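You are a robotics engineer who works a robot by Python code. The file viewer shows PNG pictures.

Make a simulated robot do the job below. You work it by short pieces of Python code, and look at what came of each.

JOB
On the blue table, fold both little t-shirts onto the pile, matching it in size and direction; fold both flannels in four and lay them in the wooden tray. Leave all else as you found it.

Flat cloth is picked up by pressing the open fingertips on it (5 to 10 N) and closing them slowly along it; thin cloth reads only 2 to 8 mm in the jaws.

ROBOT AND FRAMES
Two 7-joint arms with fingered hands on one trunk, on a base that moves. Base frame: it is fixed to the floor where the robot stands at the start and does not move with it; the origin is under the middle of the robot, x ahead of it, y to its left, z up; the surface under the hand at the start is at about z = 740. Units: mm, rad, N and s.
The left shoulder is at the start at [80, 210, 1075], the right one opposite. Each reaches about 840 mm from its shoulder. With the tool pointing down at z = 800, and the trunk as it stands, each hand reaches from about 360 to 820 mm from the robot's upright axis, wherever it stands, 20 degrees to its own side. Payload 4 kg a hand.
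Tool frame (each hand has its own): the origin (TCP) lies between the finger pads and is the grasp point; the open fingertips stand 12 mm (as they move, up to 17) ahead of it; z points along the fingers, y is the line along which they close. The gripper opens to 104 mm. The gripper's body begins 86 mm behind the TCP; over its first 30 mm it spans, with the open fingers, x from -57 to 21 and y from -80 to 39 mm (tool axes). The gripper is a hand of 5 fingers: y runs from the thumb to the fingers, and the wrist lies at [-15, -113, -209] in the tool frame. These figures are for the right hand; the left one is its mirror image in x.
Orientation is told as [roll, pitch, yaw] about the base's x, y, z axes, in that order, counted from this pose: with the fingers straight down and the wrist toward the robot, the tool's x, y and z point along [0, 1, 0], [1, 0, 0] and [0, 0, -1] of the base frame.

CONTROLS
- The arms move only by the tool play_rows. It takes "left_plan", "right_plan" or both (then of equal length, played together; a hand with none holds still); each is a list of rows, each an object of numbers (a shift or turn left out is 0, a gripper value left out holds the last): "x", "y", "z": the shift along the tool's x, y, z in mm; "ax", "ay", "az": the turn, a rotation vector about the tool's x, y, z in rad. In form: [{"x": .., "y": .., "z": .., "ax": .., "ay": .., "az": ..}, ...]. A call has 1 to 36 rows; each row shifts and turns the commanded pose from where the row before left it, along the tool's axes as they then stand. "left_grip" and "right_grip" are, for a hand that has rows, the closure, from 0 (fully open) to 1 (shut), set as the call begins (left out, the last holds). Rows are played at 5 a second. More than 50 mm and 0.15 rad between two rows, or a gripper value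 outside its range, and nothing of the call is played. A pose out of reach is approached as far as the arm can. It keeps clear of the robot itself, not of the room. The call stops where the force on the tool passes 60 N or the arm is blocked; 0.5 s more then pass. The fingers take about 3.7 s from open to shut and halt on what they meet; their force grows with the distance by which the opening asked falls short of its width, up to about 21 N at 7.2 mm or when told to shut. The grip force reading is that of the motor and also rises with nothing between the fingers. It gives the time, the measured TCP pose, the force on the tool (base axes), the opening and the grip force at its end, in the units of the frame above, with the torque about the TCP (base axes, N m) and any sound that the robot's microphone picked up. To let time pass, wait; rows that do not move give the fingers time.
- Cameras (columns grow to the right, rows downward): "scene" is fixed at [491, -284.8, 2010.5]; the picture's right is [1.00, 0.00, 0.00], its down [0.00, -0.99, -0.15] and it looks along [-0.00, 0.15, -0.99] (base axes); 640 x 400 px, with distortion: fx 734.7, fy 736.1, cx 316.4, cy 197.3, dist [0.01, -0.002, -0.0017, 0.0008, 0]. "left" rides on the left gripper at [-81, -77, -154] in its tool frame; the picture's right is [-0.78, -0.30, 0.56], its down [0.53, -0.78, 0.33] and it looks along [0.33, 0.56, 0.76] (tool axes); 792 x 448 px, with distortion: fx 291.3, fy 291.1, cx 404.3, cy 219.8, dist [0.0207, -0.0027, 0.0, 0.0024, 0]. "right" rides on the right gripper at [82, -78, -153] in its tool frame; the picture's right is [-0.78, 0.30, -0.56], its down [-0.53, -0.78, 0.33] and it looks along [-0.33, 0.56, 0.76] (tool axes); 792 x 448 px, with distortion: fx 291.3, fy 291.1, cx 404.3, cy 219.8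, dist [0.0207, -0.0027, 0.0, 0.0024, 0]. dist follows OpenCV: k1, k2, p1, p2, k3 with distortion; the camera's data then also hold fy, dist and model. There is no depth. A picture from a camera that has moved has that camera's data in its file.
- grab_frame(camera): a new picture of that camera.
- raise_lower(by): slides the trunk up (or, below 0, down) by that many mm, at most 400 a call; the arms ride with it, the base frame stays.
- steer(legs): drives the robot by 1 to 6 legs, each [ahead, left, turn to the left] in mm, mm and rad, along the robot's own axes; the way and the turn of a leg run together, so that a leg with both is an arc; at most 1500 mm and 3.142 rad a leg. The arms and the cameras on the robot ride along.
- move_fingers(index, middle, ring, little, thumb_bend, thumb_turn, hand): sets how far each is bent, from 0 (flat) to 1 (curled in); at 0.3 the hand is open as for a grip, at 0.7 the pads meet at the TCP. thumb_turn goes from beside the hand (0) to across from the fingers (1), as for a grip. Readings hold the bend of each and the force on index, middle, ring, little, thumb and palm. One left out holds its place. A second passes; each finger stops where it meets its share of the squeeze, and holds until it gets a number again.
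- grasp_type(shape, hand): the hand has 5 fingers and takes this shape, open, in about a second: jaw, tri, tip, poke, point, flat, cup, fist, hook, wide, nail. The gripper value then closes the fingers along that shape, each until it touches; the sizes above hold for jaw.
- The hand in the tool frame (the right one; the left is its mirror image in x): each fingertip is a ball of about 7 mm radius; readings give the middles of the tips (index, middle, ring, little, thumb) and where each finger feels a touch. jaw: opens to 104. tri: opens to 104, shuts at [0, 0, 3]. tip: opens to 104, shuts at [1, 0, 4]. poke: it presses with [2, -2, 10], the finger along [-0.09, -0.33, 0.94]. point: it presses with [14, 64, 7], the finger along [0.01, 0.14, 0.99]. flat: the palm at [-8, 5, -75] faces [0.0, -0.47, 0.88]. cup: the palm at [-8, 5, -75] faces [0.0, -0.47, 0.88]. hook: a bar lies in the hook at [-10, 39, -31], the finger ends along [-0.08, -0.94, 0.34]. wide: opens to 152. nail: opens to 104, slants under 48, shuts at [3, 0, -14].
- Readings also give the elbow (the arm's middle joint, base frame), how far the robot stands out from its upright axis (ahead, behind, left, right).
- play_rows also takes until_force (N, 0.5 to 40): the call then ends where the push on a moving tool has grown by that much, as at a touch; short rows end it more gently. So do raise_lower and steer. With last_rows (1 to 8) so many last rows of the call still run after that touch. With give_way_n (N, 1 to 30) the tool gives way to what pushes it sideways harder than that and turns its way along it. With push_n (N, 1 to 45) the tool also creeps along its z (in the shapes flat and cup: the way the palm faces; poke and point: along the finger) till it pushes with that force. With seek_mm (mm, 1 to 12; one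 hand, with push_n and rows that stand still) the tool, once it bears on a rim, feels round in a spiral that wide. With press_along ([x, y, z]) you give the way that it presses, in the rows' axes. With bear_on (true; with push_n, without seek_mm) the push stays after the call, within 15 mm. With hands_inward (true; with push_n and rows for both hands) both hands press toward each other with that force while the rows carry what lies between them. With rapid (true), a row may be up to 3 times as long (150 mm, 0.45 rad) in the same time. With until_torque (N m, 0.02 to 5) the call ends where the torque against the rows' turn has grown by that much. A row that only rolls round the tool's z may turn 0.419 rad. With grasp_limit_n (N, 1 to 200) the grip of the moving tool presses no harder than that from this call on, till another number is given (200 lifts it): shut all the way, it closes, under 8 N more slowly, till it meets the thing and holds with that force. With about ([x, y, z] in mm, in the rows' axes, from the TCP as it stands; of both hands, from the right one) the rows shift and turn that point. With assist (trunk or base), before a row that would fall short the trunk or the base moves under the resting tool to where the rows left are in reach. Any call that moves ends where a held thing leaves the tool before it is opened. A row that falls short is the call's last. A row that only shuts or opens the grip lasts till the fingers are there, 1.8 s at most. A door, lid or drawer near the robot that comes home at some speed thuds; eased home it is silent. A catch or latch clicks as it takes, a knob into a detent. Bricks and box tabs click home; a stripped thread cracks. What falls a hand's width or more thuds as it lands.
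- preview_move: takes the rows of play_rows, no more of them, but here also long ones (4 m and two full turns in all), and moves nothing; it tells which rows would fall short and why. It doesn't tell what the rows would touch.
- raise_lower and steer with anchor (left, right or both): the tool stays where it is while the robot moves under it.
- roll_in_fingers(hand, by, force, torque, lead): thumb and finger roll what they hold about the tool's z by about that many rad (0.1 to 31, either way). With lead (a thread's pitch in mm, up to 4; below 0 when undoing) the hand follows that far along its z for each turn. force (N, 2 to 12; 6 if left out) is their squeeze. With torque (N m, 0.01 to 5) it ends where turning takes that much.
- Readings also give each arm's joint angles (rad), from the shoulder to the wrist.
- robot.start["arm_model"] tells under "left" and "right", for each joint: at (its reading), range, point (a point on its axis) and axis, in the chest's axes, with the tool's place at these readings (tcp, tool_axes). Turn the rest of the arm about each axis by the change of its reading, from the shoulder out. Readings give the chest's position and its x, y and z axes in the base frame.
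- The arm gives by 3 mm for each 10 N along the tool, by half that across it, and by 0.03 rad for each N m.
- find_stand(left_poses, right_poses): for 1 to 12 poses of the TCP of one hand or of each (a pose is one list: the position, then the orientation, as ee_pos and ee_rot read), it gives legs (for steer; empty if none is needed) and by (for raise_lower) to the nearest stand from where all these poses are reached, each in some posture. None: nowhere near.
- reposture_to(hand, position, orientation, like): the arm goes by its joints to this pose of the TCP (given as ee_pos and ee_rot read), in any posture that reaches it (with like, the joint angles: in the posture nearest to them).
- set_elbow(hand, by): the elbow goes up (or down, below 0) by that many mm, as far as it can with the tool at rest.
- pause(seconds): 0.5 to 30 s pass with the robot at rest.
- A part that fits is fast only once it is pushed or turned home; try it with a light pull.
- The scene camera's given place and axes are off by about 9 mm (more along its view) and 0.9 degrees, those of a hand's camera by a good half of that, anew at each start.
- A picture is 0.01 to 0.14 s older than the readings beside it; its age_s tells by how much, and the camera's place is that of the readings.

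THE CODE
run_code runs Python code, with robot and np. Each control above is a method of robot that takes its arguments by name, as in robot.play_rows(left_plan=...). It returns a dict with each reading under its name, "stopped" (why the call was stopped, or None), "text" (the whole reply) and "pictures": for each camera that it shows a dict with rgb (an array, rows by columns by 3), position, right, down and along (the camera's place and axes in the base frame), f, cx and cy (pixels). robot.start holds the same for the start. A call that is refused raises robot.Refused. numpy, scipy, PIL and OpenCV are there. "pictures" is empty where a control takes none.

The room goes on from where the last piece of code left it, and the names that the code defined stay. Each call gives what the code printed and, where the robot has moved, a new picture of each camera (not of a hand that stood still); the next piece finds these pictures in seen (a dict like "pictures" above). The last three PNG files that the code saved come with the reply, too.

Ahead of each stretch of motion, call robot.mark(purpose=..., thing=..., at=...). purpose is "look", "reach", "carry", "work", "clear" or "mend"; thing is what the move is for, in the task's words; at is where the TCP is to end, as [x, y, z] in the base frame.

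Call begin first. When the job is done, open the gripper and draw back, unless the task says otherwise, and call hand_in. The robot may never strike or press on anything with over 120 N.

Request:
begin()

```text
The code runs in /workdir/runs/start0.
t: 0.0
left_ee_pos: [465.0, 49.0, 984.0]
left_ee_rot: [0.007, 0.0, 0.002]
left_ft_force: [0.0, 0.0, 0.0]
left_wrist_torque: [0.0, 0.0, 0.0]
left_gripper_width: 103.6
left_grip_force: 0.0
left_shape: jaw
left_bend: [0.3, 0.3, 0.3, 0.3, 0.3, 0.97]
left_finger forces: [0.0, 0.0, 0.0, 0.1, 0.0, 0.0]
left_fingertips: [[-6.1, 58.1, 3.2], [10.7, 59.4, 3.0], [28.0, 59.5, 0.3], [42.6, 56.6, -19.3], [0.3, -59.0, 1.9]]
left_joint angles: [-1.225, 1.351, 0.888, 1.854, -1.213, -1.695, -0.401]
left_elbow: [163.0, -68.0, 998.0]
right_ee_pos: [494.9, -342.7, 888.8]
right_ee_rot: [0.0, 0.003, 0.003]
right_ft_force: [0.0, 0.0, 0.0]
right_wrist_torque: [0.0, 0.0, 0.0]
right_gripper_width: 103.6
right_grip_force: 0.1
right_shape: jaw
right_bend: [0.3, 0.3, 0.3, 0.3, 0.3, 0.97]
right_finger forces: [0.1, 0.0, 0.0, 0.0, 0.1, 0.1]
right_fingertips: [[6.3, 57.6, 2.9], [-11.0, 59.5, 4.0], [-27.5, 59.0, 0.1], [-43.3, 57.6, -18.8], [-0.9, -59.5, 2.0]]
right_joint angles: [1.059, 0.923, -0.799, 1.829, 0.778, -1.702, 0.161]
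right_elbow: [180.0, -418.0, 883.1]
trunk travel left (down, up): [-450.0, 390.0]
robot x, y, heading: [-0.5, -0.9, -0.001]
stands out: [570.0, 270.0, 290.0, 490.0]
chest position: [2.4, -1.7, 1075.3]
chest axes: [[1.0, 0.0, -0.0022], [0.0, 1.0, 0.0016], [0.0022, -0.0016, 1.0]]
at 0 s; pictures: scene, right, left
```

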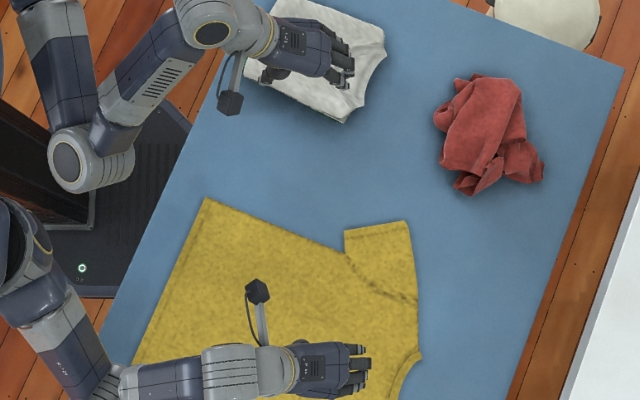

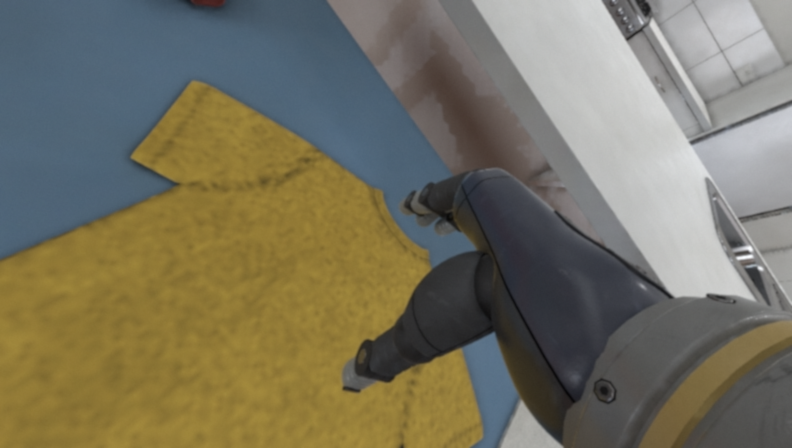

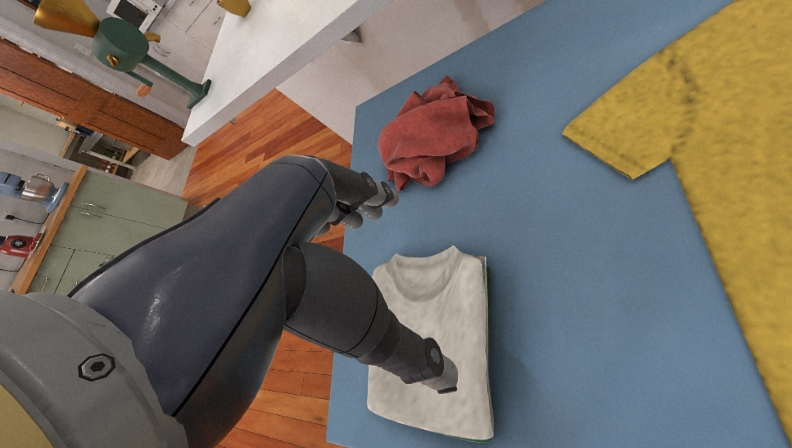

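```python
import cv2, json
from PIL import Image
print(robot.start.keys())
for k,v in robot.start['pictures'].items():
    print(k,{a:(b if a!='rgb' else b.shape) for a,b in v.items()})
print(robot.start['arm_model'])
print([m for m in dir(robot) if not m.startswith('_')])
im=robot.start['pictures']['scene']['rgb']
Image.fromarray(cv2.resize(im,None,fx=2.5,fy=2.5,interpolation=cv2.INTER_CUBIC)).save('s.png')
for c in ['left','right']:
    im=robot.start['pictures'][c]['rgb']
    Image.fromarray(cv2.resize(im,None,fx=2,fy=2,interpolation=cv2.INTER_CUBIC)).save(c+'.png')
```

```text
dict_keys(['stopped', 'text', 't', 'left_ee_pos', 'left_ee_rot', 'left_ft_force', 'left_wrist_torque', 'left_gripper_width', 'left_grip_force', 'left_shape', 'left_bend', 'left_finger forces', 'left_fingertips', 'left_joint angles', 'left_elbow', 'right_ee_pos', 'right_ee_rot', 'right_ft_force', 'right_wrist_torque', 'right_gripper_width', 'right_grip_force', 'right_shape', 'right_bend', 'right_finger forces', 'right_fingertips', 'right_joint angles', 'right_elbow', 'trunk travel left (down, up)', 'robot x, y, heading', 'stands out', 'chest position', 'chest axes', 'pictures', 'arm_model'])
scene {'position': array([ 491. , -284.8, 2010.5]), 'right': array([1.    , 0.0015, 0.    ]), 'down': array([ 0.0014, -0.9882, -0.1535]), 'along': array([-2.000e-04,  1.535e-01, -9.882e-01]), 'f': 734.7, 'cx': 316.4, 'cy': 197.3, 'fy': 736.1, 'dist': array([ 0.01  , -0.002 , -0.0017,  0.0008,  0.    ]), 'model': 'radial', 'age_s': 0.075, 'rgb': (400, 640, 3)}
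right {'position': array([ 416.8, -260.8, 1042.1]), 'right': array([ 0.3003, -0.7748,  0.5563]), 'down': array([-0.7762, -0.5375, -0.3296]), 'along': array([ 0.5544, -0.3328, -0.7628]), 'f': 291.3, 'cx': 404.3, 'cy': 219.8, 'fy': 291.1, 'dist': array([ 0.0207, -0.0027,  0.    ,  0.0024,  0.    ]), 'model': 'radial', 'age_s': 0.022, 'rgb': (448, 792, 3)}
left {'position': array([ 388.4,  -33.7, 1137.6]), 'right': array([-0.294 , -0.7728, -0.5625]), 'down': array([-0.7783,  0.5352, -0.3285]), 'along': array([ 0.5549,  0.3411, -0.7587]), 'f': 291.3, 'cx': 404.3, 'cy': 219.8, 'fy': 291.1, 'dist': array([ 0.0207, -0.0027,  0.    ,  0.0024,  0.    ]), 'model': 'radial', 'age_s': 0.023, 'rgb': (448, 792, 3)}
{'left': {'at': [-1.22574, 1.35106, 0.8882, 1.85424, -1.21388, -1.69419, -0.40055], 'range': [[-1.8675, 1.8675], [-1.15192, 2.16421], [-2.56563, 2.56563], [0.03491, 2.56563], [-2.86234, 2.86234], [-2.00713, 2.00713], [-3.00197, 3.00197]], 'point': [[77.5, 211.8, 69.9], [77.6, 211.7, -0.1], [107.4, 129.0, -19.5], [161.3, -66.6, -77.1], [213.2, -12.7, -13.8], [346.2, 66.0, 119.4], [388.6, 66.3, 63.7]], 'axis': [[-0.0022, 0.0016, 1.0], [-0.9411, -0.3382, -0.0015], [-0.3305, 0.9188, 0.2157], [-0.5381, -0.3712, 0.7567], [-0.652, -0.3856, -0.6529], [0.3124, -0.9212, 0.232], [-0.6054, -0.0049, 0.7959]], 'slides': [False, False, False, False, False, False, False], 'tcp': [460.6, 52.1, -89.4], 'tool_axes': [[-0.0022, 1.0, 0.0044], [1.0, 0.0022, 0.0045], [0.0044, 0.0044, -1.0]]}, 'right': {'at': [1.05994, 0.9238, -0.79919, 1.82928, 0.77824, -1.70135, 0.16109], 'range': [[-1.8675, 1.8675], [-1.15192, 2.16421], [-2.56563, 2.56563], [0.03491, 2.56563], [-2.86234, 2.86234], [-2.00713, 2.00713], [-3.00197, 3.00197]], 'point': [[77.5, -208.2, 70.6], [77.6, -208.3, 0.6], [112.9, -271.0, -53.5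], [178.5, -417.1, -190.8], [234.1, -387.8, -115.5], [377.2, -354.5, 26.0], [419.4, -354.6, -29.9]], 'axis': [[0.0022, -0.0016, -1.0], [-0.8723, -0.4889, -0.0011], [0.3915, -0.697, -0.6008], [-0.3983, -0.7169, 0.5722], [0.7019, 0.1634, 0.6933], [0.1309, -0.9863, 0.1], [0.6029, -0.0009, -0.7978]], 'slides': [False, False, False, False, False, False, False], 'tcp': [490.9, -339.9, -183.2], 'tool_axes': [[-0.0029, 1.0, -0.0033], [1.0, 0.0029, 0.0013], [0.0013, -0.0033, -1.0]]}}
['Refused', 'start']
at 0 s; pictures: s.png, left.png, right.png
```

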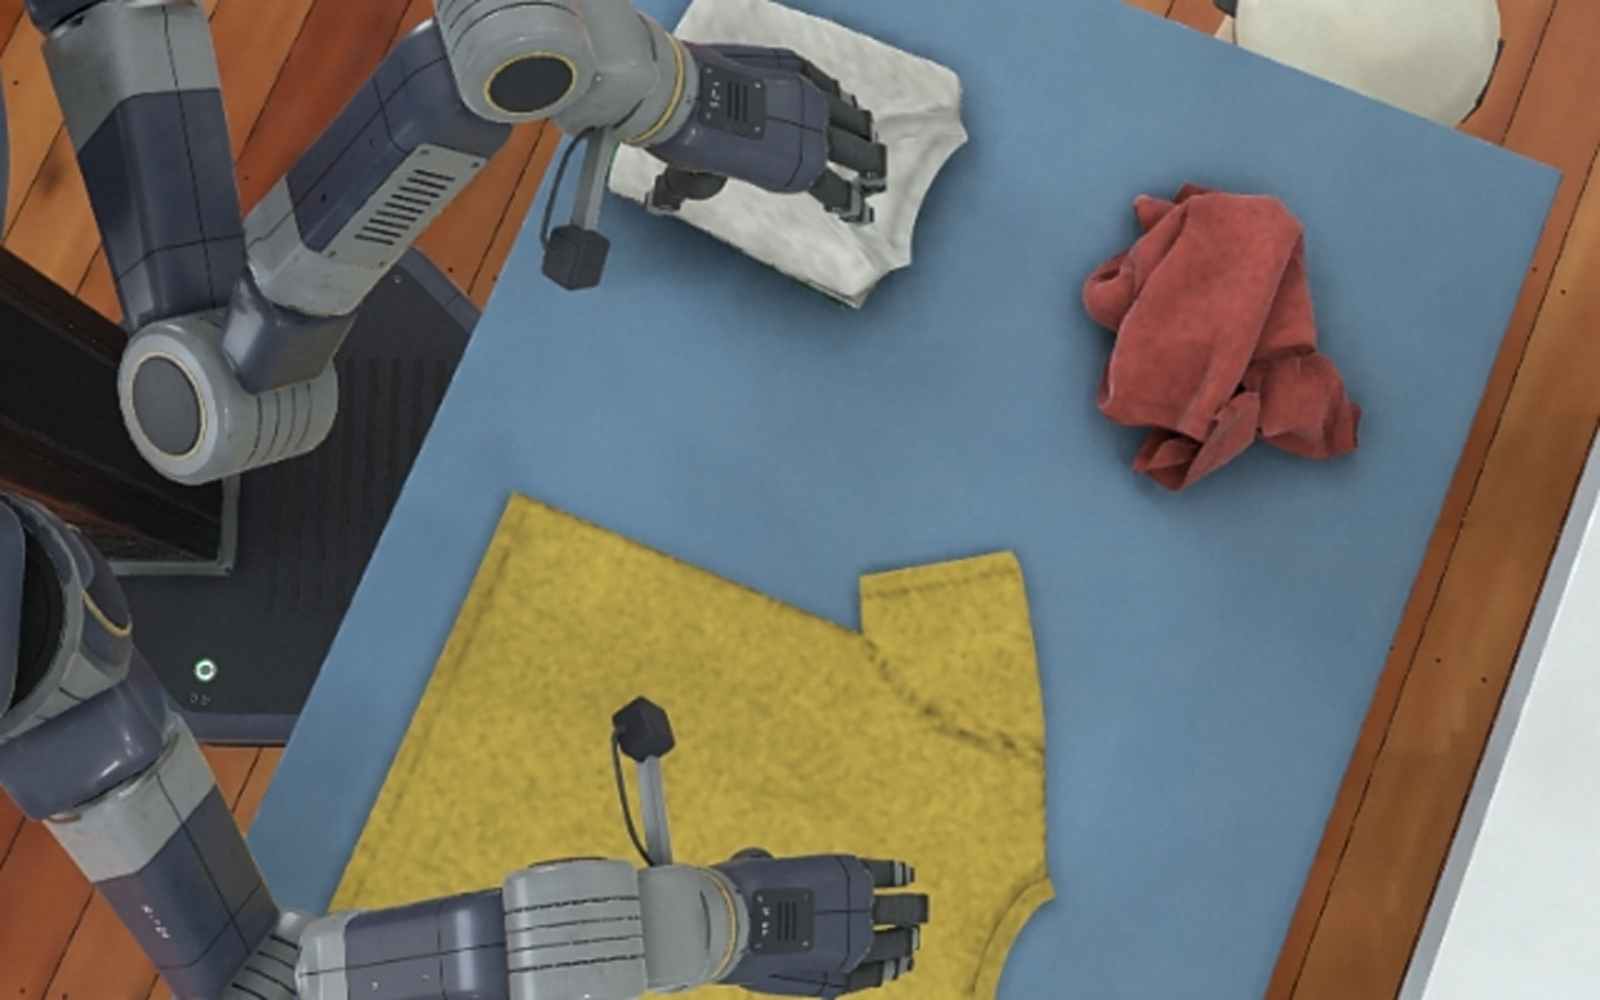

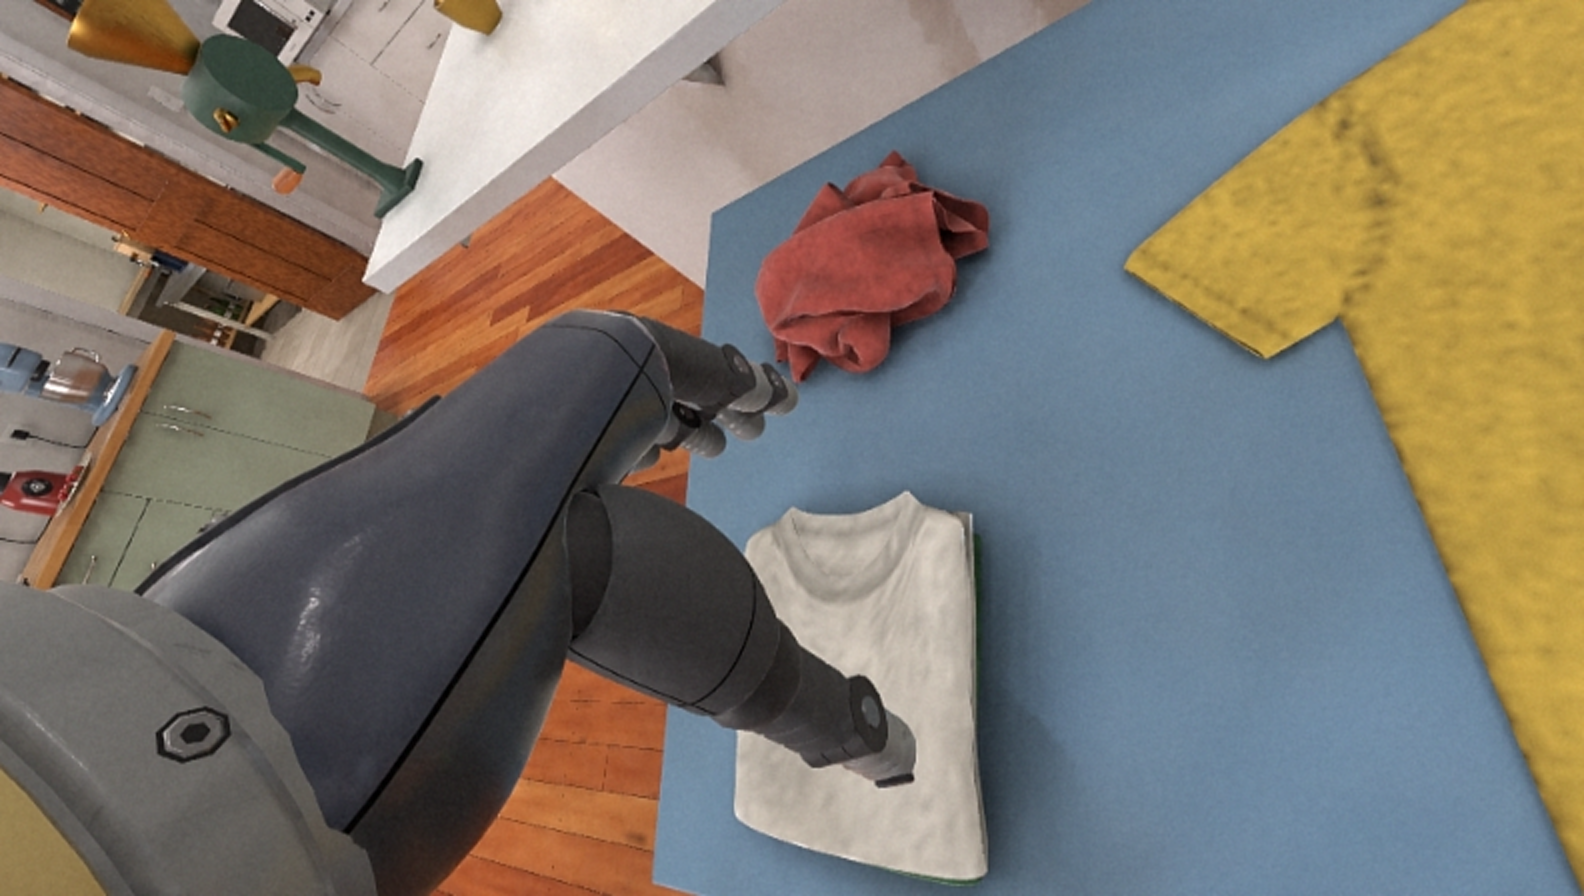

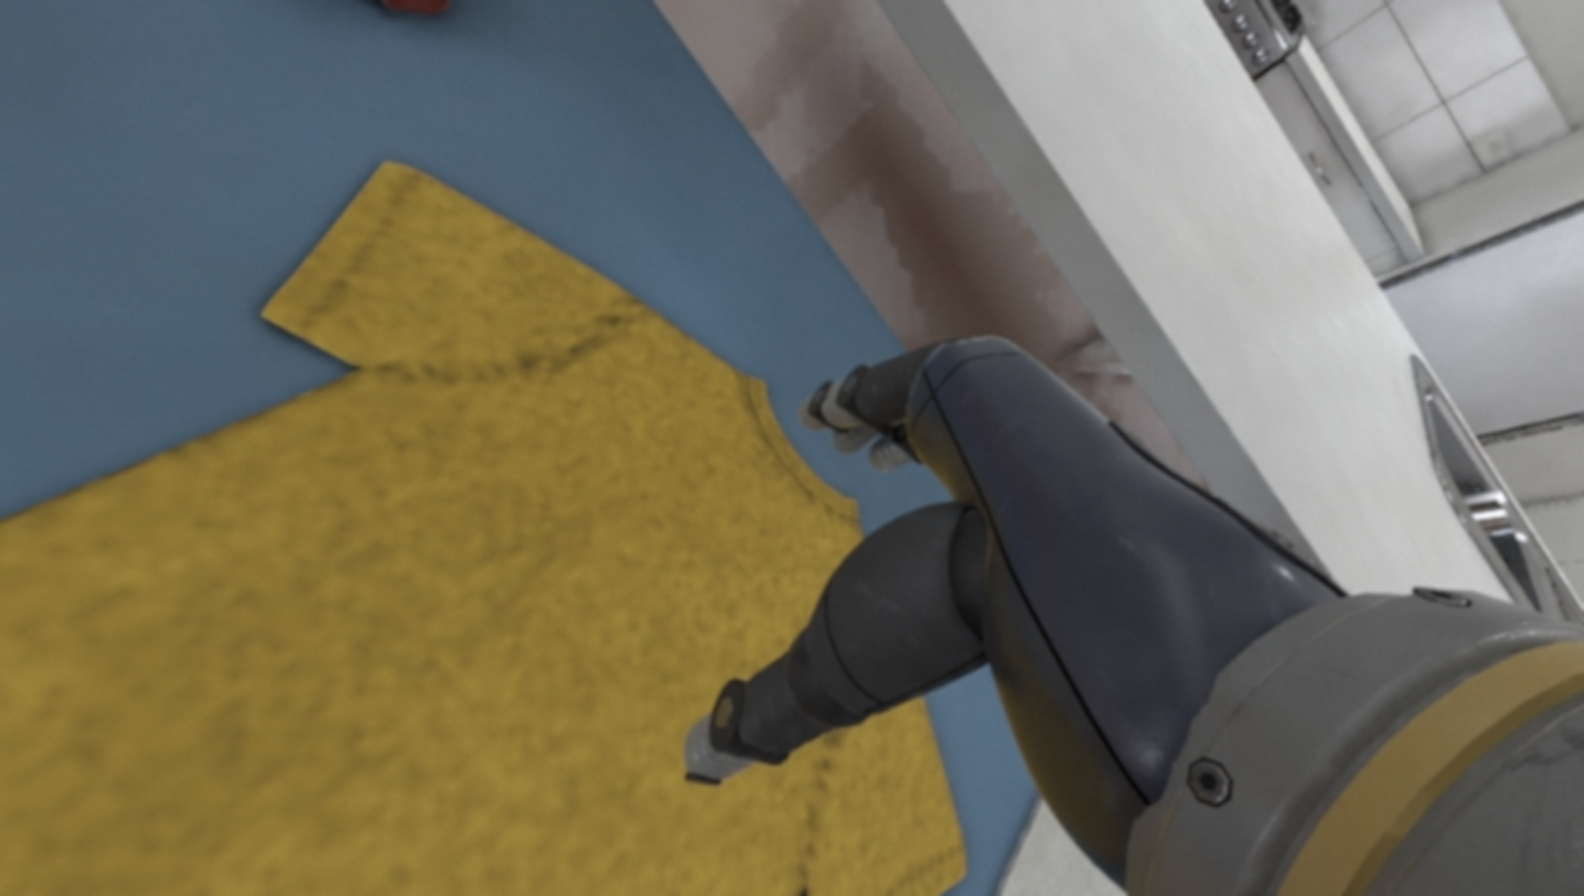

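```python
import numpy as np
from scipy.spatial.transform import Rotation as Rot
def K_of(p): return np.array([[p['f'],0,p['cx']],[0,p.get('fy',p['f']),p['cy']],[0,0,1.]])
def R_of(p): return np.array([p['right'],p['down'],p['along']],float)
def proj(p,P):
    P=np.atleast_2d(np.array(P,float)); c=(P-np.array(p['position']))@R_of(p).T
    z=np.maximum(c[:,2],1e-3); x=c[:,0]/z; y=c[:,1]/z
    k1,k2,p1,p2,k3=p['dist']; r2=x*x+y*y; r2c=np.minimum(r2,4)
    d=1+k1*r2c+k2*r2c**2+k3*r2c**3
    xd=x*d+2*p1*x*y+p2*(r2+2*x*x); yd=y*d+p1*(r2+2*y*y)+2*p2*x*y
    uv=np.stack([p['f']*xd+p['cx'],p.get('fy',p['f'])*yd+p['cy']],1)
    uv[(c[:,2]<1)|(r2>4)]=-1e4
    return uv
def ray(p,uv):
    n=cv2.undistortPoints(np.array(uv,float).reshape(-1,1,2),K_of(p),np.array(p['dist'],float)).reshape(-1,2)
    d=np.c_[n,np.ones(len(n))]@R_of(p); return d/np.linalg.norm(d,axis=1)[:,None]
def hit(p,uv,z=740):
    d=ray(p,uv); o=np.array(p['position'],float); return o+d*((z-o[2])/d[:,2])[:,None]
def tri(ps,uvs):
    A=np.zeros((3,3));b=np.zeros(3)
    for p,uv in zip(ps,uvs):
        d=ray(p,uv)[0];M=np.eye(3)-np.outer(d,d);A+=M;b+=M@p['position']
    X=np.linalg.solve(A,b); return X,[float(np.linalg.norm(proj(p,X)[0]-uv)) for p,uv in zip(ps,uvs)]
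def ortho(p,x0,x1,y0,y1,z=740,s=1.0,grid=100):
    xs=np.arange(x0,x1,1/s); ys=np.arange(y1,y0,-1/s); X,Y=np.meshgrid(xs,ys)
    uv=proj(p,np.c_[X.ravel(),Y.ravel(),np.full(X.size,z)]).astype(np.float32)
    im=cv2.remap(p['rgb'],uv[:,0].reshape(X.shape),uv[:,1].reshape(X.shape),cv2.INTER_CUBIC)
    if grid:
        for x in range(int(np.ceil(x0/grid)*grid),x1,grid):
            c=int((x-x0)*s); cv2.line(im,(c,0),(c,im.shape[0]),(255,255,255),1); cv2.putText(im,str(x),(c+2,12),0,.4,(255,255,0),1)
        for y in range(int(np.ceil(y0/grid)*grid),y1,grid):
            r=int((y1-y)*s); cv2.line(im,(0,r),(im.shape[1],r),(255,255,255),1); cv2.putText(im,str(y),(2,r-2),0,.4,(255,255,0),1)
    return im
P0=robot.start['pictures']
for c in P0: Image.fromarray(ortho(P0[c],-100,1300,-1100,500,s=0.8)).save('o_'+c+'.png')
```

```text
at 0 s; pictures: o_scene.png, o_right.png, o_left.png
```

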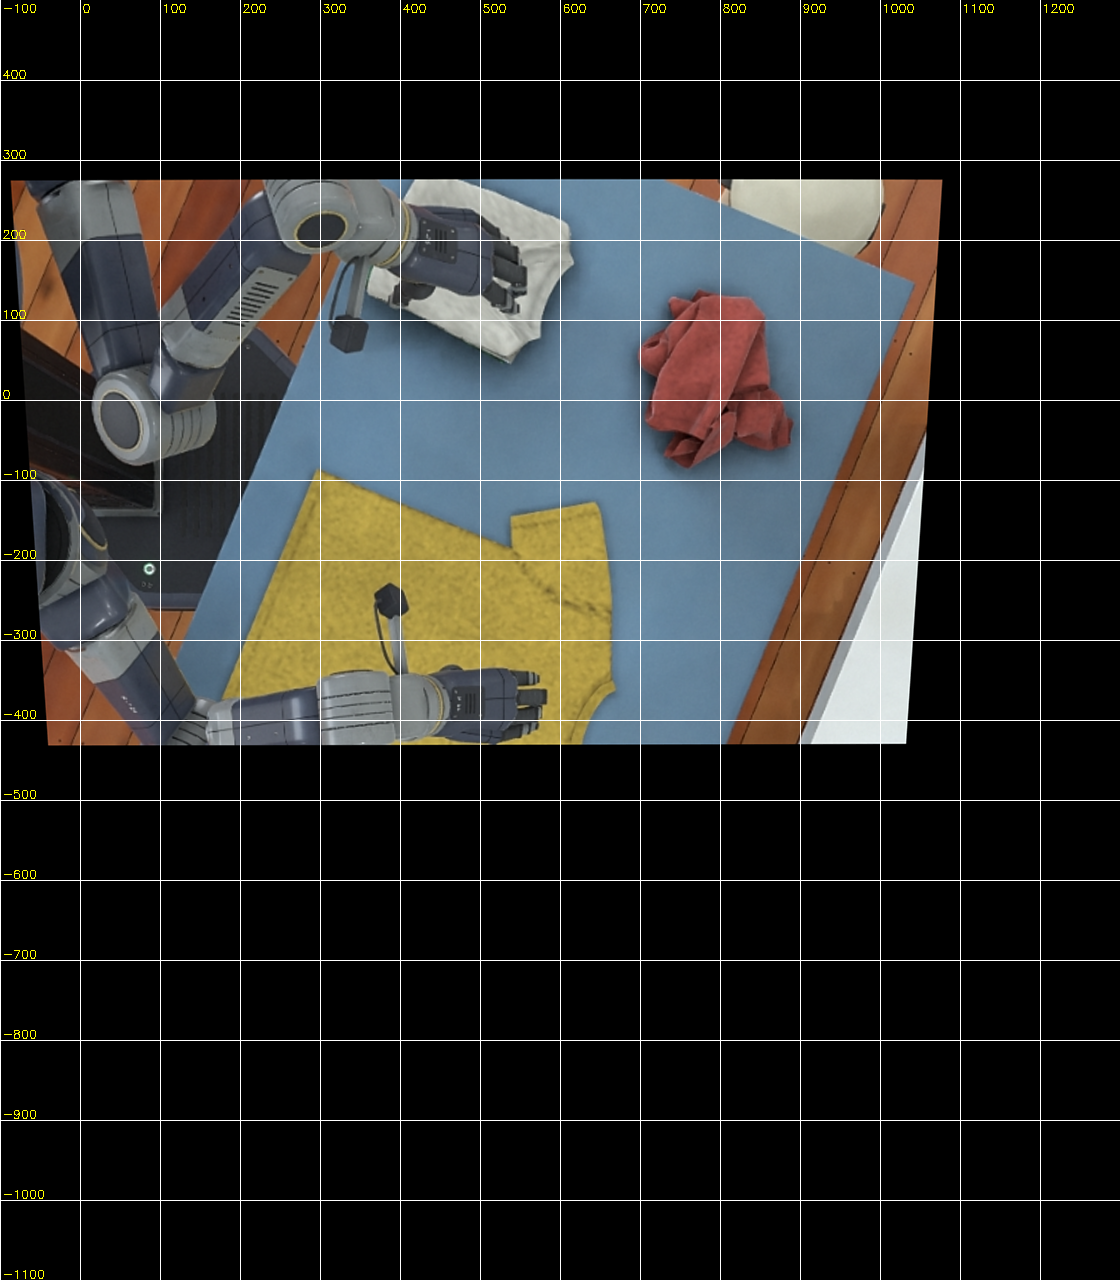

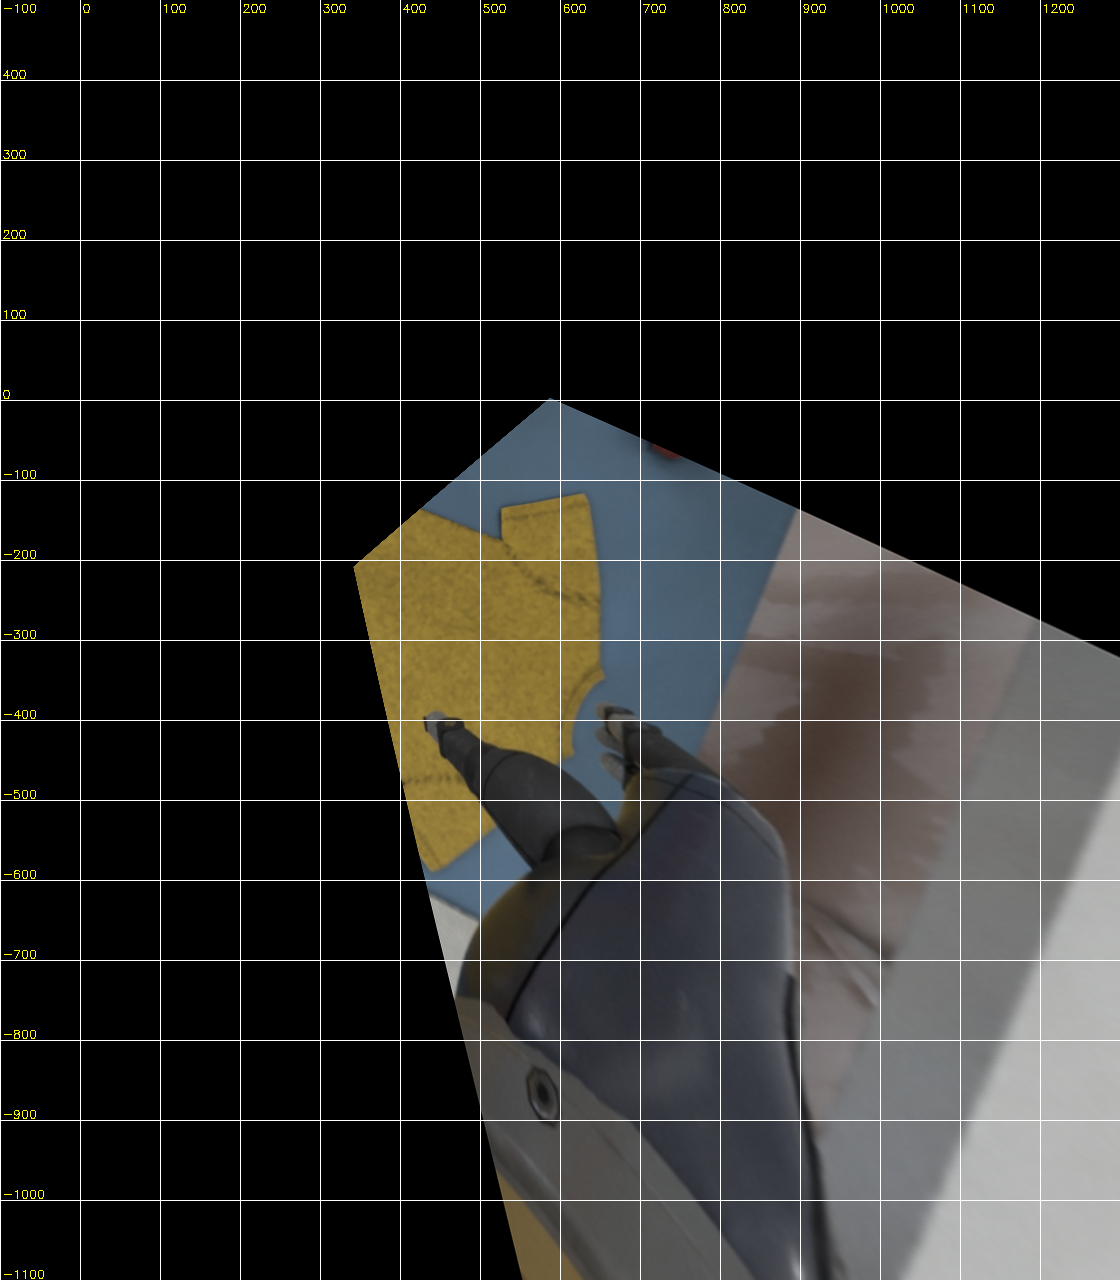

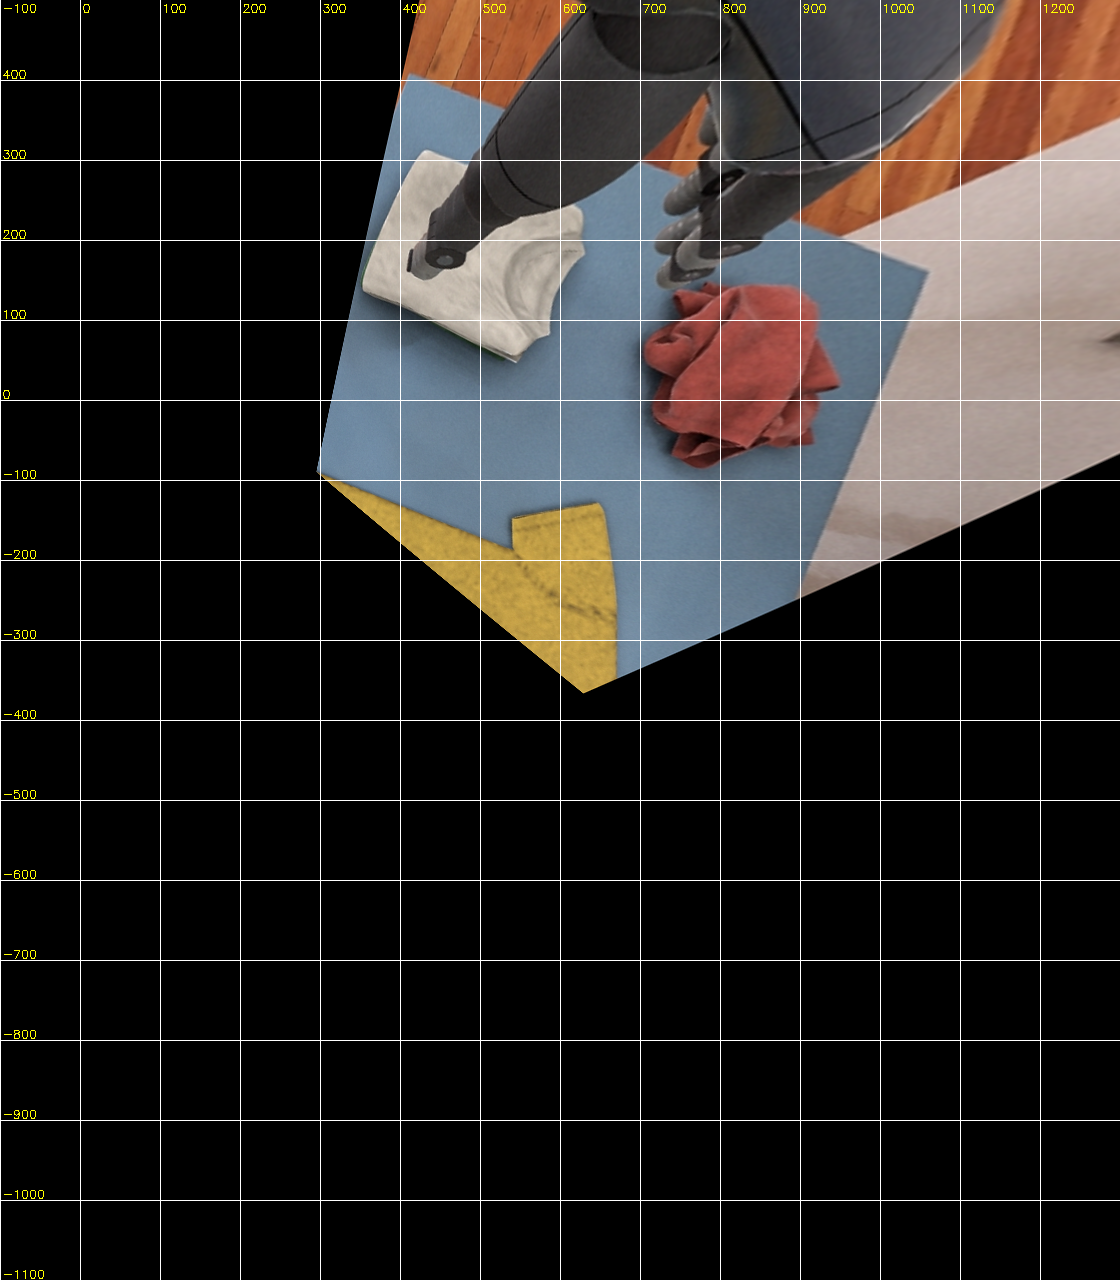

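```python
from scipy.optimize import least_squares
R0=np.array([[0,1,0],[1,0,0],[0,0,-1.]]).T
def rpy2R(r): return Rot.from_euler('xyz',r).as_matrix()@R0
def R2rpy(R): return Rot.from_matrix(R@R0.T).as_euler('xyz')
AM=robot.start['arm_model']
def fk(h,q,full=False):
    m=AM[h];R=np.eye(3);t=np.zeros(3);pts=[];axs=[]
    for i in range(7):
        a=np.array(m['axis'][i]);a=a/np.linalg.norm(a);p=np.array(m['point'][i])
        pts.append(R@p+t);axs.append(R@a)
        Ri=Rot.from_rotvec(a*(q[i]-m['at'][i])).as_matrix()
        t=R@(p-Ri@p)+t;R=R@Ri
    P=R@np.array(m['tcp'])+t;RR=R@np.array(m['tool_axes']).T
    return (P,RR,np.array(pts),np.array(axs)) if full else (P,RR)
def ik(h,P,R,q0,it=60):
    rg=np.array(AM[h]['range']);q=np.array(q0,float);mid=rg.mean(1);half=(rg[:,1]-rg[:,0])/2
    for k in range(it):
        p,r,pts,axs=fk(h,q,True)
        e=np.r_[(P-p)/300,Rot.from_matrix(R@r.T).as_rotvec()]
        J=np.r_[np.cross(axs,p-pts).T/300,axs.T]
        Ji=J.T@np.linalg.inv(J@J.T+1e-3*np.eye(6))
        g=-((q-mid)/half)**5*0.15*(k<it-10)
        dq=Ji@e+(np.eye(7)-Ji@J)@g
        dq*=min(1,0.3/max(1e-9,abs(dq).max()))
        q=np.clip(q+dq,rg[:,0]+.02,rg[:,1]-.02)
    p,r=fk(h,q)
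    return q,np.linalg.norm(P-p),np.linalg.norm(Rot.from_matrix(R@r.T).as_rotvec())
S=P0['scene'];L=P0['left'];Rr=P0['right']
# table edges in scene
def line(a,b): d=b-a; return np.degrees(np.arctan2(d[1],d[0]))
e=hit(S,np.array([[250,828],[540,180],[1562,175],[1268,995],[1120,2]])/2.5-0.3);print(e.round())
print(line(e[0],e[1]),line(e[3],e[2]),line(e[4],e[2]))
e=hit(L,np.array([[654,882],[713,214],[1085,2]])/2-.25);print(e.round(),line(e[0],e[1]),line(e[2],e[1]))
for n,a,b in [('pile collar R',(910,266),(908,491)),('pile collar L',(967,138),(793,508)),('pile far R',(857,307),(970,514)),('pile near R',(610,190),(986,876)),('sleeve low',(860,577),(1267,358)),('sleeve top',(1013,550),(1126,267)),('tab',(1562,175),(713,214))]:
    X,er=tri([S,L],[np.array(a)/2.5-.3,np.array(b)/2-.25]);print(n,X.round(),np.round(er,1))
for n,a,b in [('sleeve low',(262,316),(1267,358)),('sleeve top',(388,161),(1126,267)),('pit',(358,369),(1340,320))]:
    X,er=tri([Rr,L],[np.array(a)/2-.25,np.array(b)/2-.25]);print(n,X.round(),np.round(er,1))
print(hit(S,np.array([[200,745],[410,250],[478,315]])/2.5,z=250).round())
for h,p in (('left',L),('right',Rr)):
    Rt=rpy2R(robot.start[h+'_ee_rot']);T=np.array(robot.start[h+'_ee_pos'])+np.array(robot.start[h+'_fingertips'])@Rt.T
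    uv=proj(p,T);im=cv2.resize(p['rgb'],None,fx=4,fy=4,interpolation=cv2.INTER_CUBIC)
    for t,(a,b) in zip(T,uv): cv2.circle(im,(int(a*4+1.5),int(b*4+1.5)),int(4*7*291/np.linalg.norm(t-p['position'])),(0,255,0),1)
    Image.fromarray(im[600:1700,1100:2100]).save(h+'.png')
```

```text
[[ 122. -318.  740.]
 [ 310.  140.  740.]
 [1042.  144.  740.]
 [ 811. -427.  740.]
 [ 729.  275.  740.]]
67.75176918605534 67.89930367678585 -22.677809034391753
[[ 411.  406.  740.]
 [1056.  159.  740.]
 [ 898. -246.  740.]] -20.95640463175423 68.60717044689873
pile collar R [573.  73. 764.] [1.4 1.7]
pile collar L [613. 165. 766.] [1.6 1.8]
pile far R [536.  43. 761.] [0.7 0.9]
pile near R [360. 120. 782.] [2.5 5.4]
sleeve low [ 538. -146.  745.] [0.2 0.4]
sleeve top [ 644. -128.  745.] [0.4 0.5]
tab [1038.  148.  749.] [3.7 2.7]
sleeve low [ 526. -142.  758.] [7.9 5.8]
sleeve top [ 627. -124.  757.] [7.7 5.6]
pit [ 526. -179.  757.] [6.8 5.6]
[[ -70. -254.  250.]
 [ 113.  231.  250.]
 [ 182.  165.  250.]]
at 0 s; pictures: left.png, right.png
```

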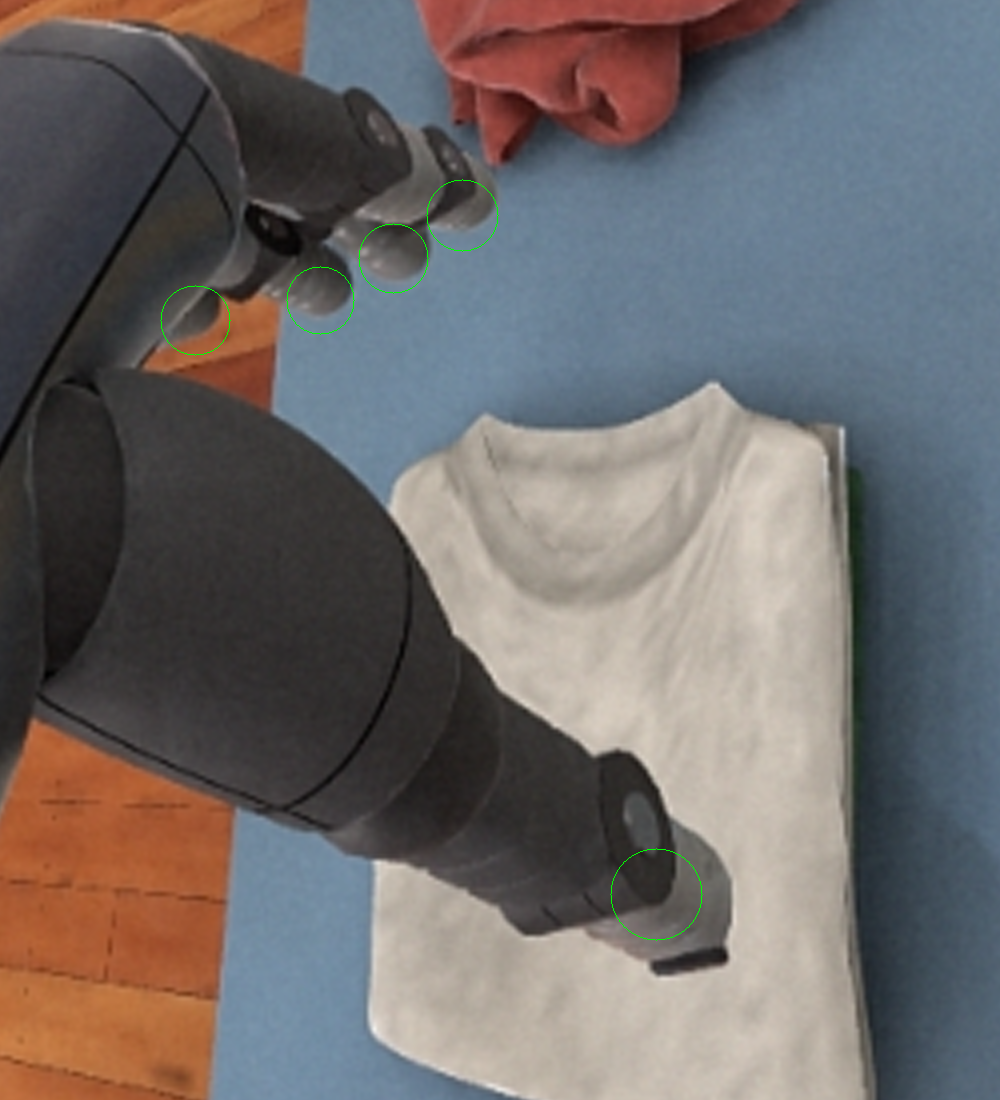

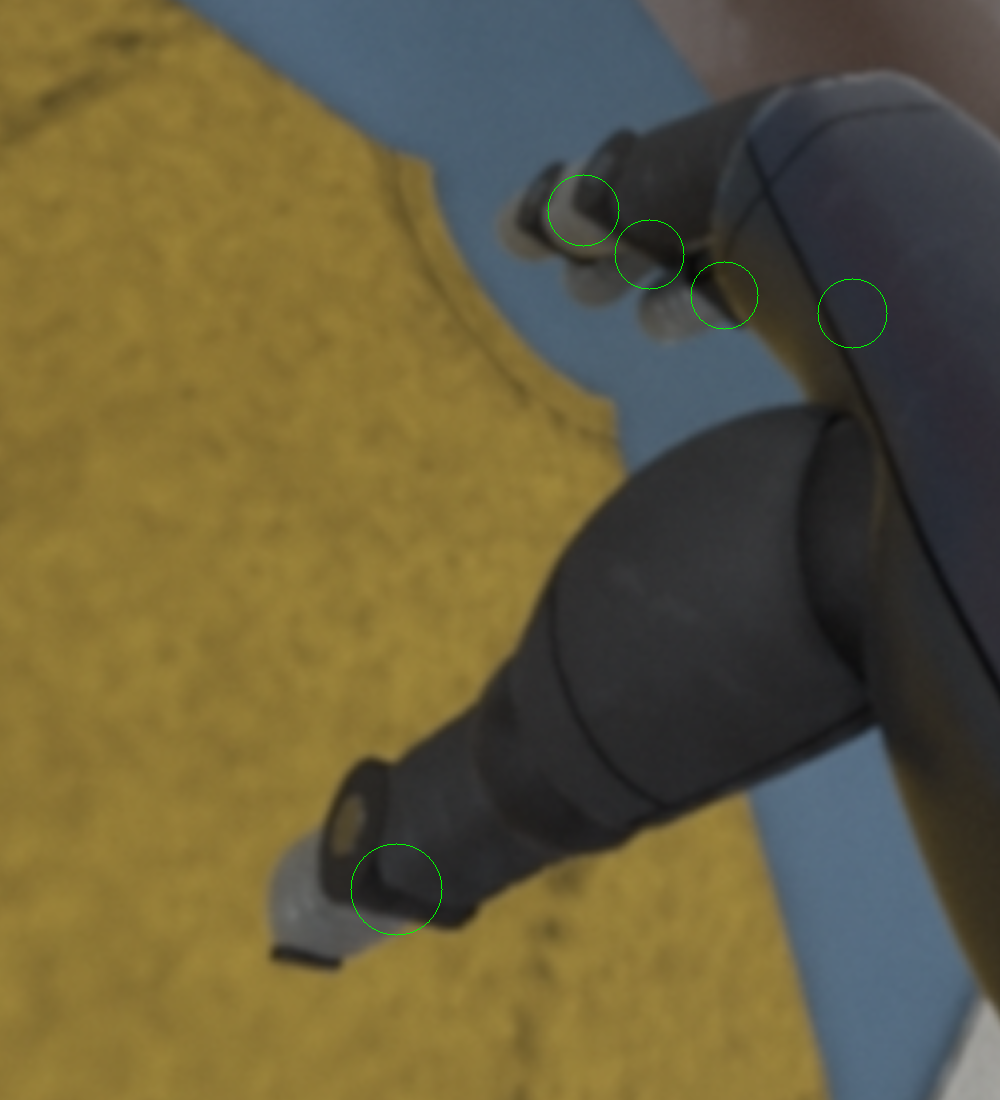

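```python
from scipy.spatial.transform import Slerp
from scipy.interpolate import PchipInterpolator
TH=np.radians(-22.1)
RT=Rot.from_euler('z',TH).as_matrix()
def W(p): return np.array(p,float)@RT.T      # table frame -> base frame
def T(p): return np.array(p,float)@RT        # base frame -> table frame
def ori(yaw=0,roll=0,pitch=0,tw=0):
    # degrees, in table frame: first tilt (roll about hand's closing line, pitch = fingers forward), then yaw
    return Rot.from_euler('z',np.radians(yaw)).as_matrix()@Rot.from_euler('y',-np.radians(pitch)).as_matrix()@Rot.from_euler('x',np.radians(roll)).as_matrix()@R0
st=dict(robot.start)
def upd(r):
    for k,v in r.items():
        if k not in('pictures',): st[k]=v
    return r
def cur(h): return T(st[h+'_ee_pos']),RT.T@rpy2R(st[h+'_ee_rot'])
def to_rows(p0,r0,poses):
    rows=[]
    for p,r in poses:
        d=r0.T@(p-p0);a=Rot.from_matrix(r0.T@r).as_rotvec()
        rows.append(dict(x=float(d[0]),y=float(d[1]),z=float(d[2]),ax=float(a[0]),ay=float(a[1]),az=float(a[2])));p0,r0=p,r
    return rows
def curve(keys):
    P=np.array([k[0] for k in keys],float);Rs=Rot.from_matrix(np.array([k[1] for k in keys]))
    return P,Rs
def paths(keys,step=35,astep=0.11,n=None,ease=True,smooth=True):
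    # keys: {hand:[(p,R),...]} equal count, first = present pose ; returns synchronised samples
    hs=list(keys);m=len(keys[hs[0]]);C={h:curve(keys[h]) for h in hs}
    seg=np.full(m-1,1e-3)
    for h in hs:
        P,Rs=C[h];seg=np.maximum(seg,np.maximum(np.linalg.norm(np.diff(P,axis=0),axis=1)/step,(Rs[:-1].inv()*Rs[1:]).magnitude()/astep))
    t=np.r_[0,np.cumsum(seg)]
    N=n or max(1,int(np.ceil(t[-1]*(1.12 if ease else 1)))+(1 if ease else 0))
    while True:
        s=np.linspace(0,1,N+1)
        if ease and N>3:
            v=np.minimum(1,np.minimum(np.arange(N)+1,N-np.arange(N))/2.2);s=np.r_[0,np.cumsum(v)/v.sum()]
        tt=np.clip(s*t[-1],0,t[-1]);out={};ok=True
        for h in hs:
            P,Rs=C[h]
            pp=PchipInterpolator(t,P)(tt) if (smooth and m>2) else np.stack([np.interp(tt,t,P[:,i]) for i in range(3)],1)
            rr=Slerp(t,Rs)(tt)
            if np.linalg.norm(np.diff(pp,axis=0),axis=1).max()>49 or (rr[:-1].inv()*rr[1:]).magnitude().max()>0.147: ok=False
            out[h]=list(zip(pp[1:],rr.as_matrix()[1:]))
        if ok: return out
        N+=1
def plan(left=None,right=None,**k):
    keys={h:[cur(h)]+[(np.array(p,float),r) for p,r in v] for h,v in(('left',left),('right',right)) if v}
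    pa=paths(keys,**k)
    return {h+'_plan':to_rows(*cur(h),pa[h]) for h in pa}
def prev(left=None,right=None):
    a={h+'_plan':to_rows(*cur(h),[(np.array(p,float),r) for p,r in v]) for h,v in(('left',left),('right',right)) if v}
    return robot.preview_move(**a)['text']
print(T(hit(S,np.array([[514,492],[330,908],[860,577],[1013,550],[862,632],[1054,893],[1046,750]])/2.5-.3,743)).round())
print(T(e).round())
# preview with robot-relative poses (robot heading 0 now)
def rel(a,l,z,**k): return (T([a,l,z]),RT.T@ori(**k))
for ur in(-40,-80):
  for yw in (0,30):
    Lk=[rel(600-ur,235,850),rel(600-ur,235,752),rel(600-ur,85,880,roll=-20),rel(600-ur,-65,770,roll=40)]
    Rk=[rel(345-ur,155,850,yaw=yw),rel(345-ur,155,752,yaw=yw),rel(345-ur,85,810,yaw=yw,roll=20),rel(345-ur,15,770,yaw=yw,roll=40)]
    print(ur,yw,prev(Lk,Rk))
print(ori(roll=40)[:,2],ori(pitch=40)[:,2])
```

```text
[[ 308.   31.  743.]
 [ 306. -276.  743.]
 [ 554.   67.  743.]
 [ 645.  125.  743.]
 [ 569.   32.  743.]
 [ 755.  -82.  743.]
 [ 715.    5.  743.]]
[[228. 531. 740.]
 [919. 545. 740.]
 [924. 110. 740.]]
-40 0 left hand would fall short: row 1, 4 (row 1: the arm would meet the other arm; short by 30.0 mm and 0.0 rad; the last pose is in reach with the trunk moved by -100.0 mm; with assist the robot looks for a place from which the rows are in reach)
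right hand would fall short: row 1 (row 1: the arm would meet the other arm; short by 89.0 mm and 0.0 rad; another posture of the arm reaches the last pose; with assist the robot looks for a place from which the rows are in reach)
left fingertips at the last pose, as now bent (base frame): [[697.0, -67.0, 765.0], [698.0, -53.0, 775.0], [699.0, -43.0, 789.0], [696.0, -43.0, 813.0], [580.0, -63.0, 769.0]]
right fingertips at the last pose, as now bent (base frame): [[442.0, 22.0, 772.0], [443.0, 10.0, 760.0], [443.0, -6.0, 753.0], [441.0, -29.0, 758.0], [325.0, 17.0, 769.0]]
-40 30 left hand would fall short: row 1, 2, 4 (row 1: the arm would meet the other arm; short by 21.0 mm and 0.0 rad; the last pose is in reach with the trunk moved by -100.0 mm; with assist the robot looks for a place from which the rows are in reach)
right hand would fall short: row 1 (row 1: the arm would meet the other arm; short by 81.0 mm and 0.087 rad; another posture of the arm reaches the last pose; with assist the robot looks for a place from which the rows are in reach)
left fingertips at the last pose, as now bent (base frame): [[697.0, -67.0, 765.0], [698.0, -53.0, 775.0], [699.0, -43.0, 789.0], [696.0, -43.0, 813.0], [580.0, -63.0, 769.0]]
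right fingertips at the last pose, as now bent (base frame): [[431.0, 51.0, 772.0], [438.0, 40.0, 760.0], [446.0, 27.0, 752.0], [456.0, 5.0, 757.0], [332.0, -13.0, 769.0]]
-80 0 left hand would fall short: row 1, 4 (row 1: the arm would meet the other arm; short by 39.0 mm and 0.0 rad; no clear posture reaches the last pose from here; it does with the base 71.0 mm ahead and -71.0 to the left; it does with the tool turned by [-0.367, -0.279, -0.244] rad about the base axes; with assist the robot looks for a place from which the rows are in reach)
right hand would fall short: row 1 (row 1: the arm would meet the other arm; short by 70.0 mm and 0.0 rad; another posture of the arm reaches the last pose; with assist the robot looks for a place from which the rows are in reach)
left fingertips at the last pose, as now bent (base frame): [[737.0, -67.0, 765.0], [738.0, -53.0, 775.0], [739.0, -43.0, 789.0], [736.0, -43.0, 813.0], [620.0, -63.0, 769.0]]
right fingertips at the last pose, as now bent (base frame): [[482.0, 22.0, 772.0], [483.0, 10.0, 760.0], [483.0, -6.0, 753.0], [481.0, -29.0, 758.0], [365.0, 17.0, 769.0]]
-80 30 left hand would fall short: row 4 (row 4: joint 4 at its end (1 is at the shoulder); short by 32.0 mm and 0.192 rad; no clear posture reaches the last pose from here; it does with the base 71.0 mm ahead and -71.0 to the left; it does with the tool turned by [-0.367, -0.279, -0.244] rad about the base axes; with assist the robot looks for a place from which the rows are in reach)
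left fingertips at the last pose, as now bent (base frame): [[737.0, -67.0, 765.0], [738.0, -53.0, 775.0], [739.0, -43.0, 789.0], [736.0, -43.0, 813.0], [620.0, -63.0, 769.0]]
right fingertips at the last pose, as now bent (base frame): [[471.0, 51.0, 772.0], [478.0, 40.0, 760.0], [486.0, 27.0, 753.0], [496.0, 5.0, 757.0], [372.0, -13.0, 769.0]]
[ 0.          0.64278761 -0.76604444] [ 0.64278761  0.         -0.76604444]
at 0 s; pictures: scene
```

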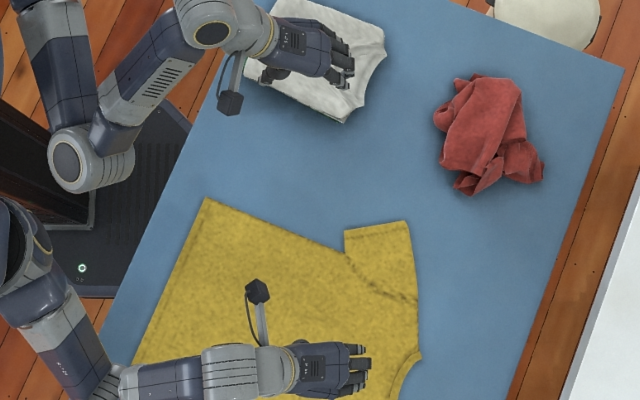

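```python
def base_pose():
    x,y,h=st['robot x, y, heading'];p=T([x,y,0]);return p[0],p[1],np.degrees(h-TH)
def leg_to(u,v,hd=0):
    x,y,h=st['robot x, y, heading'];d=W([u,v,0])[:2]-[x,y];dt=TH+np.radians(hd)-h
    a=-(h+dt/2);c,s=np.cos(a),np.sin(a);k=np.sinc(dt/2/np.pi)
    return [float((c*d[0]-s*d[1])/k),float((s*d[0]+c*d[1])/k),float(dt)]
def mark(p,thing,at): robot.mark(purpose=p,thing=thing,at=[float(x) for x in W(at)])
def show(r=None):
    if r is not None and r.get('stopped'): print('STOPPED',r['stopped'])
    for h in('left','right'):
        p,R=cur(h);print(h,p.round(1),'rpy',np.degrees(R2rpy(R)).round(1),'F',T(st[h+'_ft_force']).round(1),'w',st[h+'_gripper_width'],'g',st[h+'_grip_force'],'ff',st[h+'_finger forces'],'elb',T(st[h+'_elbow']).round())
    print('base',np.round(base_pose(),1),'chest z',st['chest position'][2],'t',st['t'])
LOG=[]
def snap(tag='',cams=('scene','left','right')):
    d={}
    for c in cams:
        r=robot.grab_frame(camera=c);d[c]=r['pictures'][c]
    d['tag']=tag;d['st']=dict(st);LOG.append(d);return d
LOG.append(dict(P0,tag='start',st=dict(robot.start)))
mark('reach','yellow t-shirt',[455,-480,889])
r=upd(robot.steer(legs=[leg_to(-40,-137)]));show(r)
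d=snap('stand1')
```

```text
left [424.8 -87.3 984.2] rpy [ 0.5  0.  -0. ] F [0.5 0.  0.5] w 103.6 g 0.0 ff [0.0, 0.1, 0.0, 0.0, 0.1, 0.0] elb [ 124. -203.  998.]
right [ 454.4 -478.8  888.8] rpy [0.1 0.2 0.1] F [-0.1 -0.8  1.9] w 103.6 g 0.0 ff [0.0, 0.0, 0.1, 0.0, 0.0, 0.0] elb [ 141. -554.  884.]
base [ -38.9 -135.4    0. ] chest z 1075.3 t 2.0
at 2 s; pictures: scene, right, left
```

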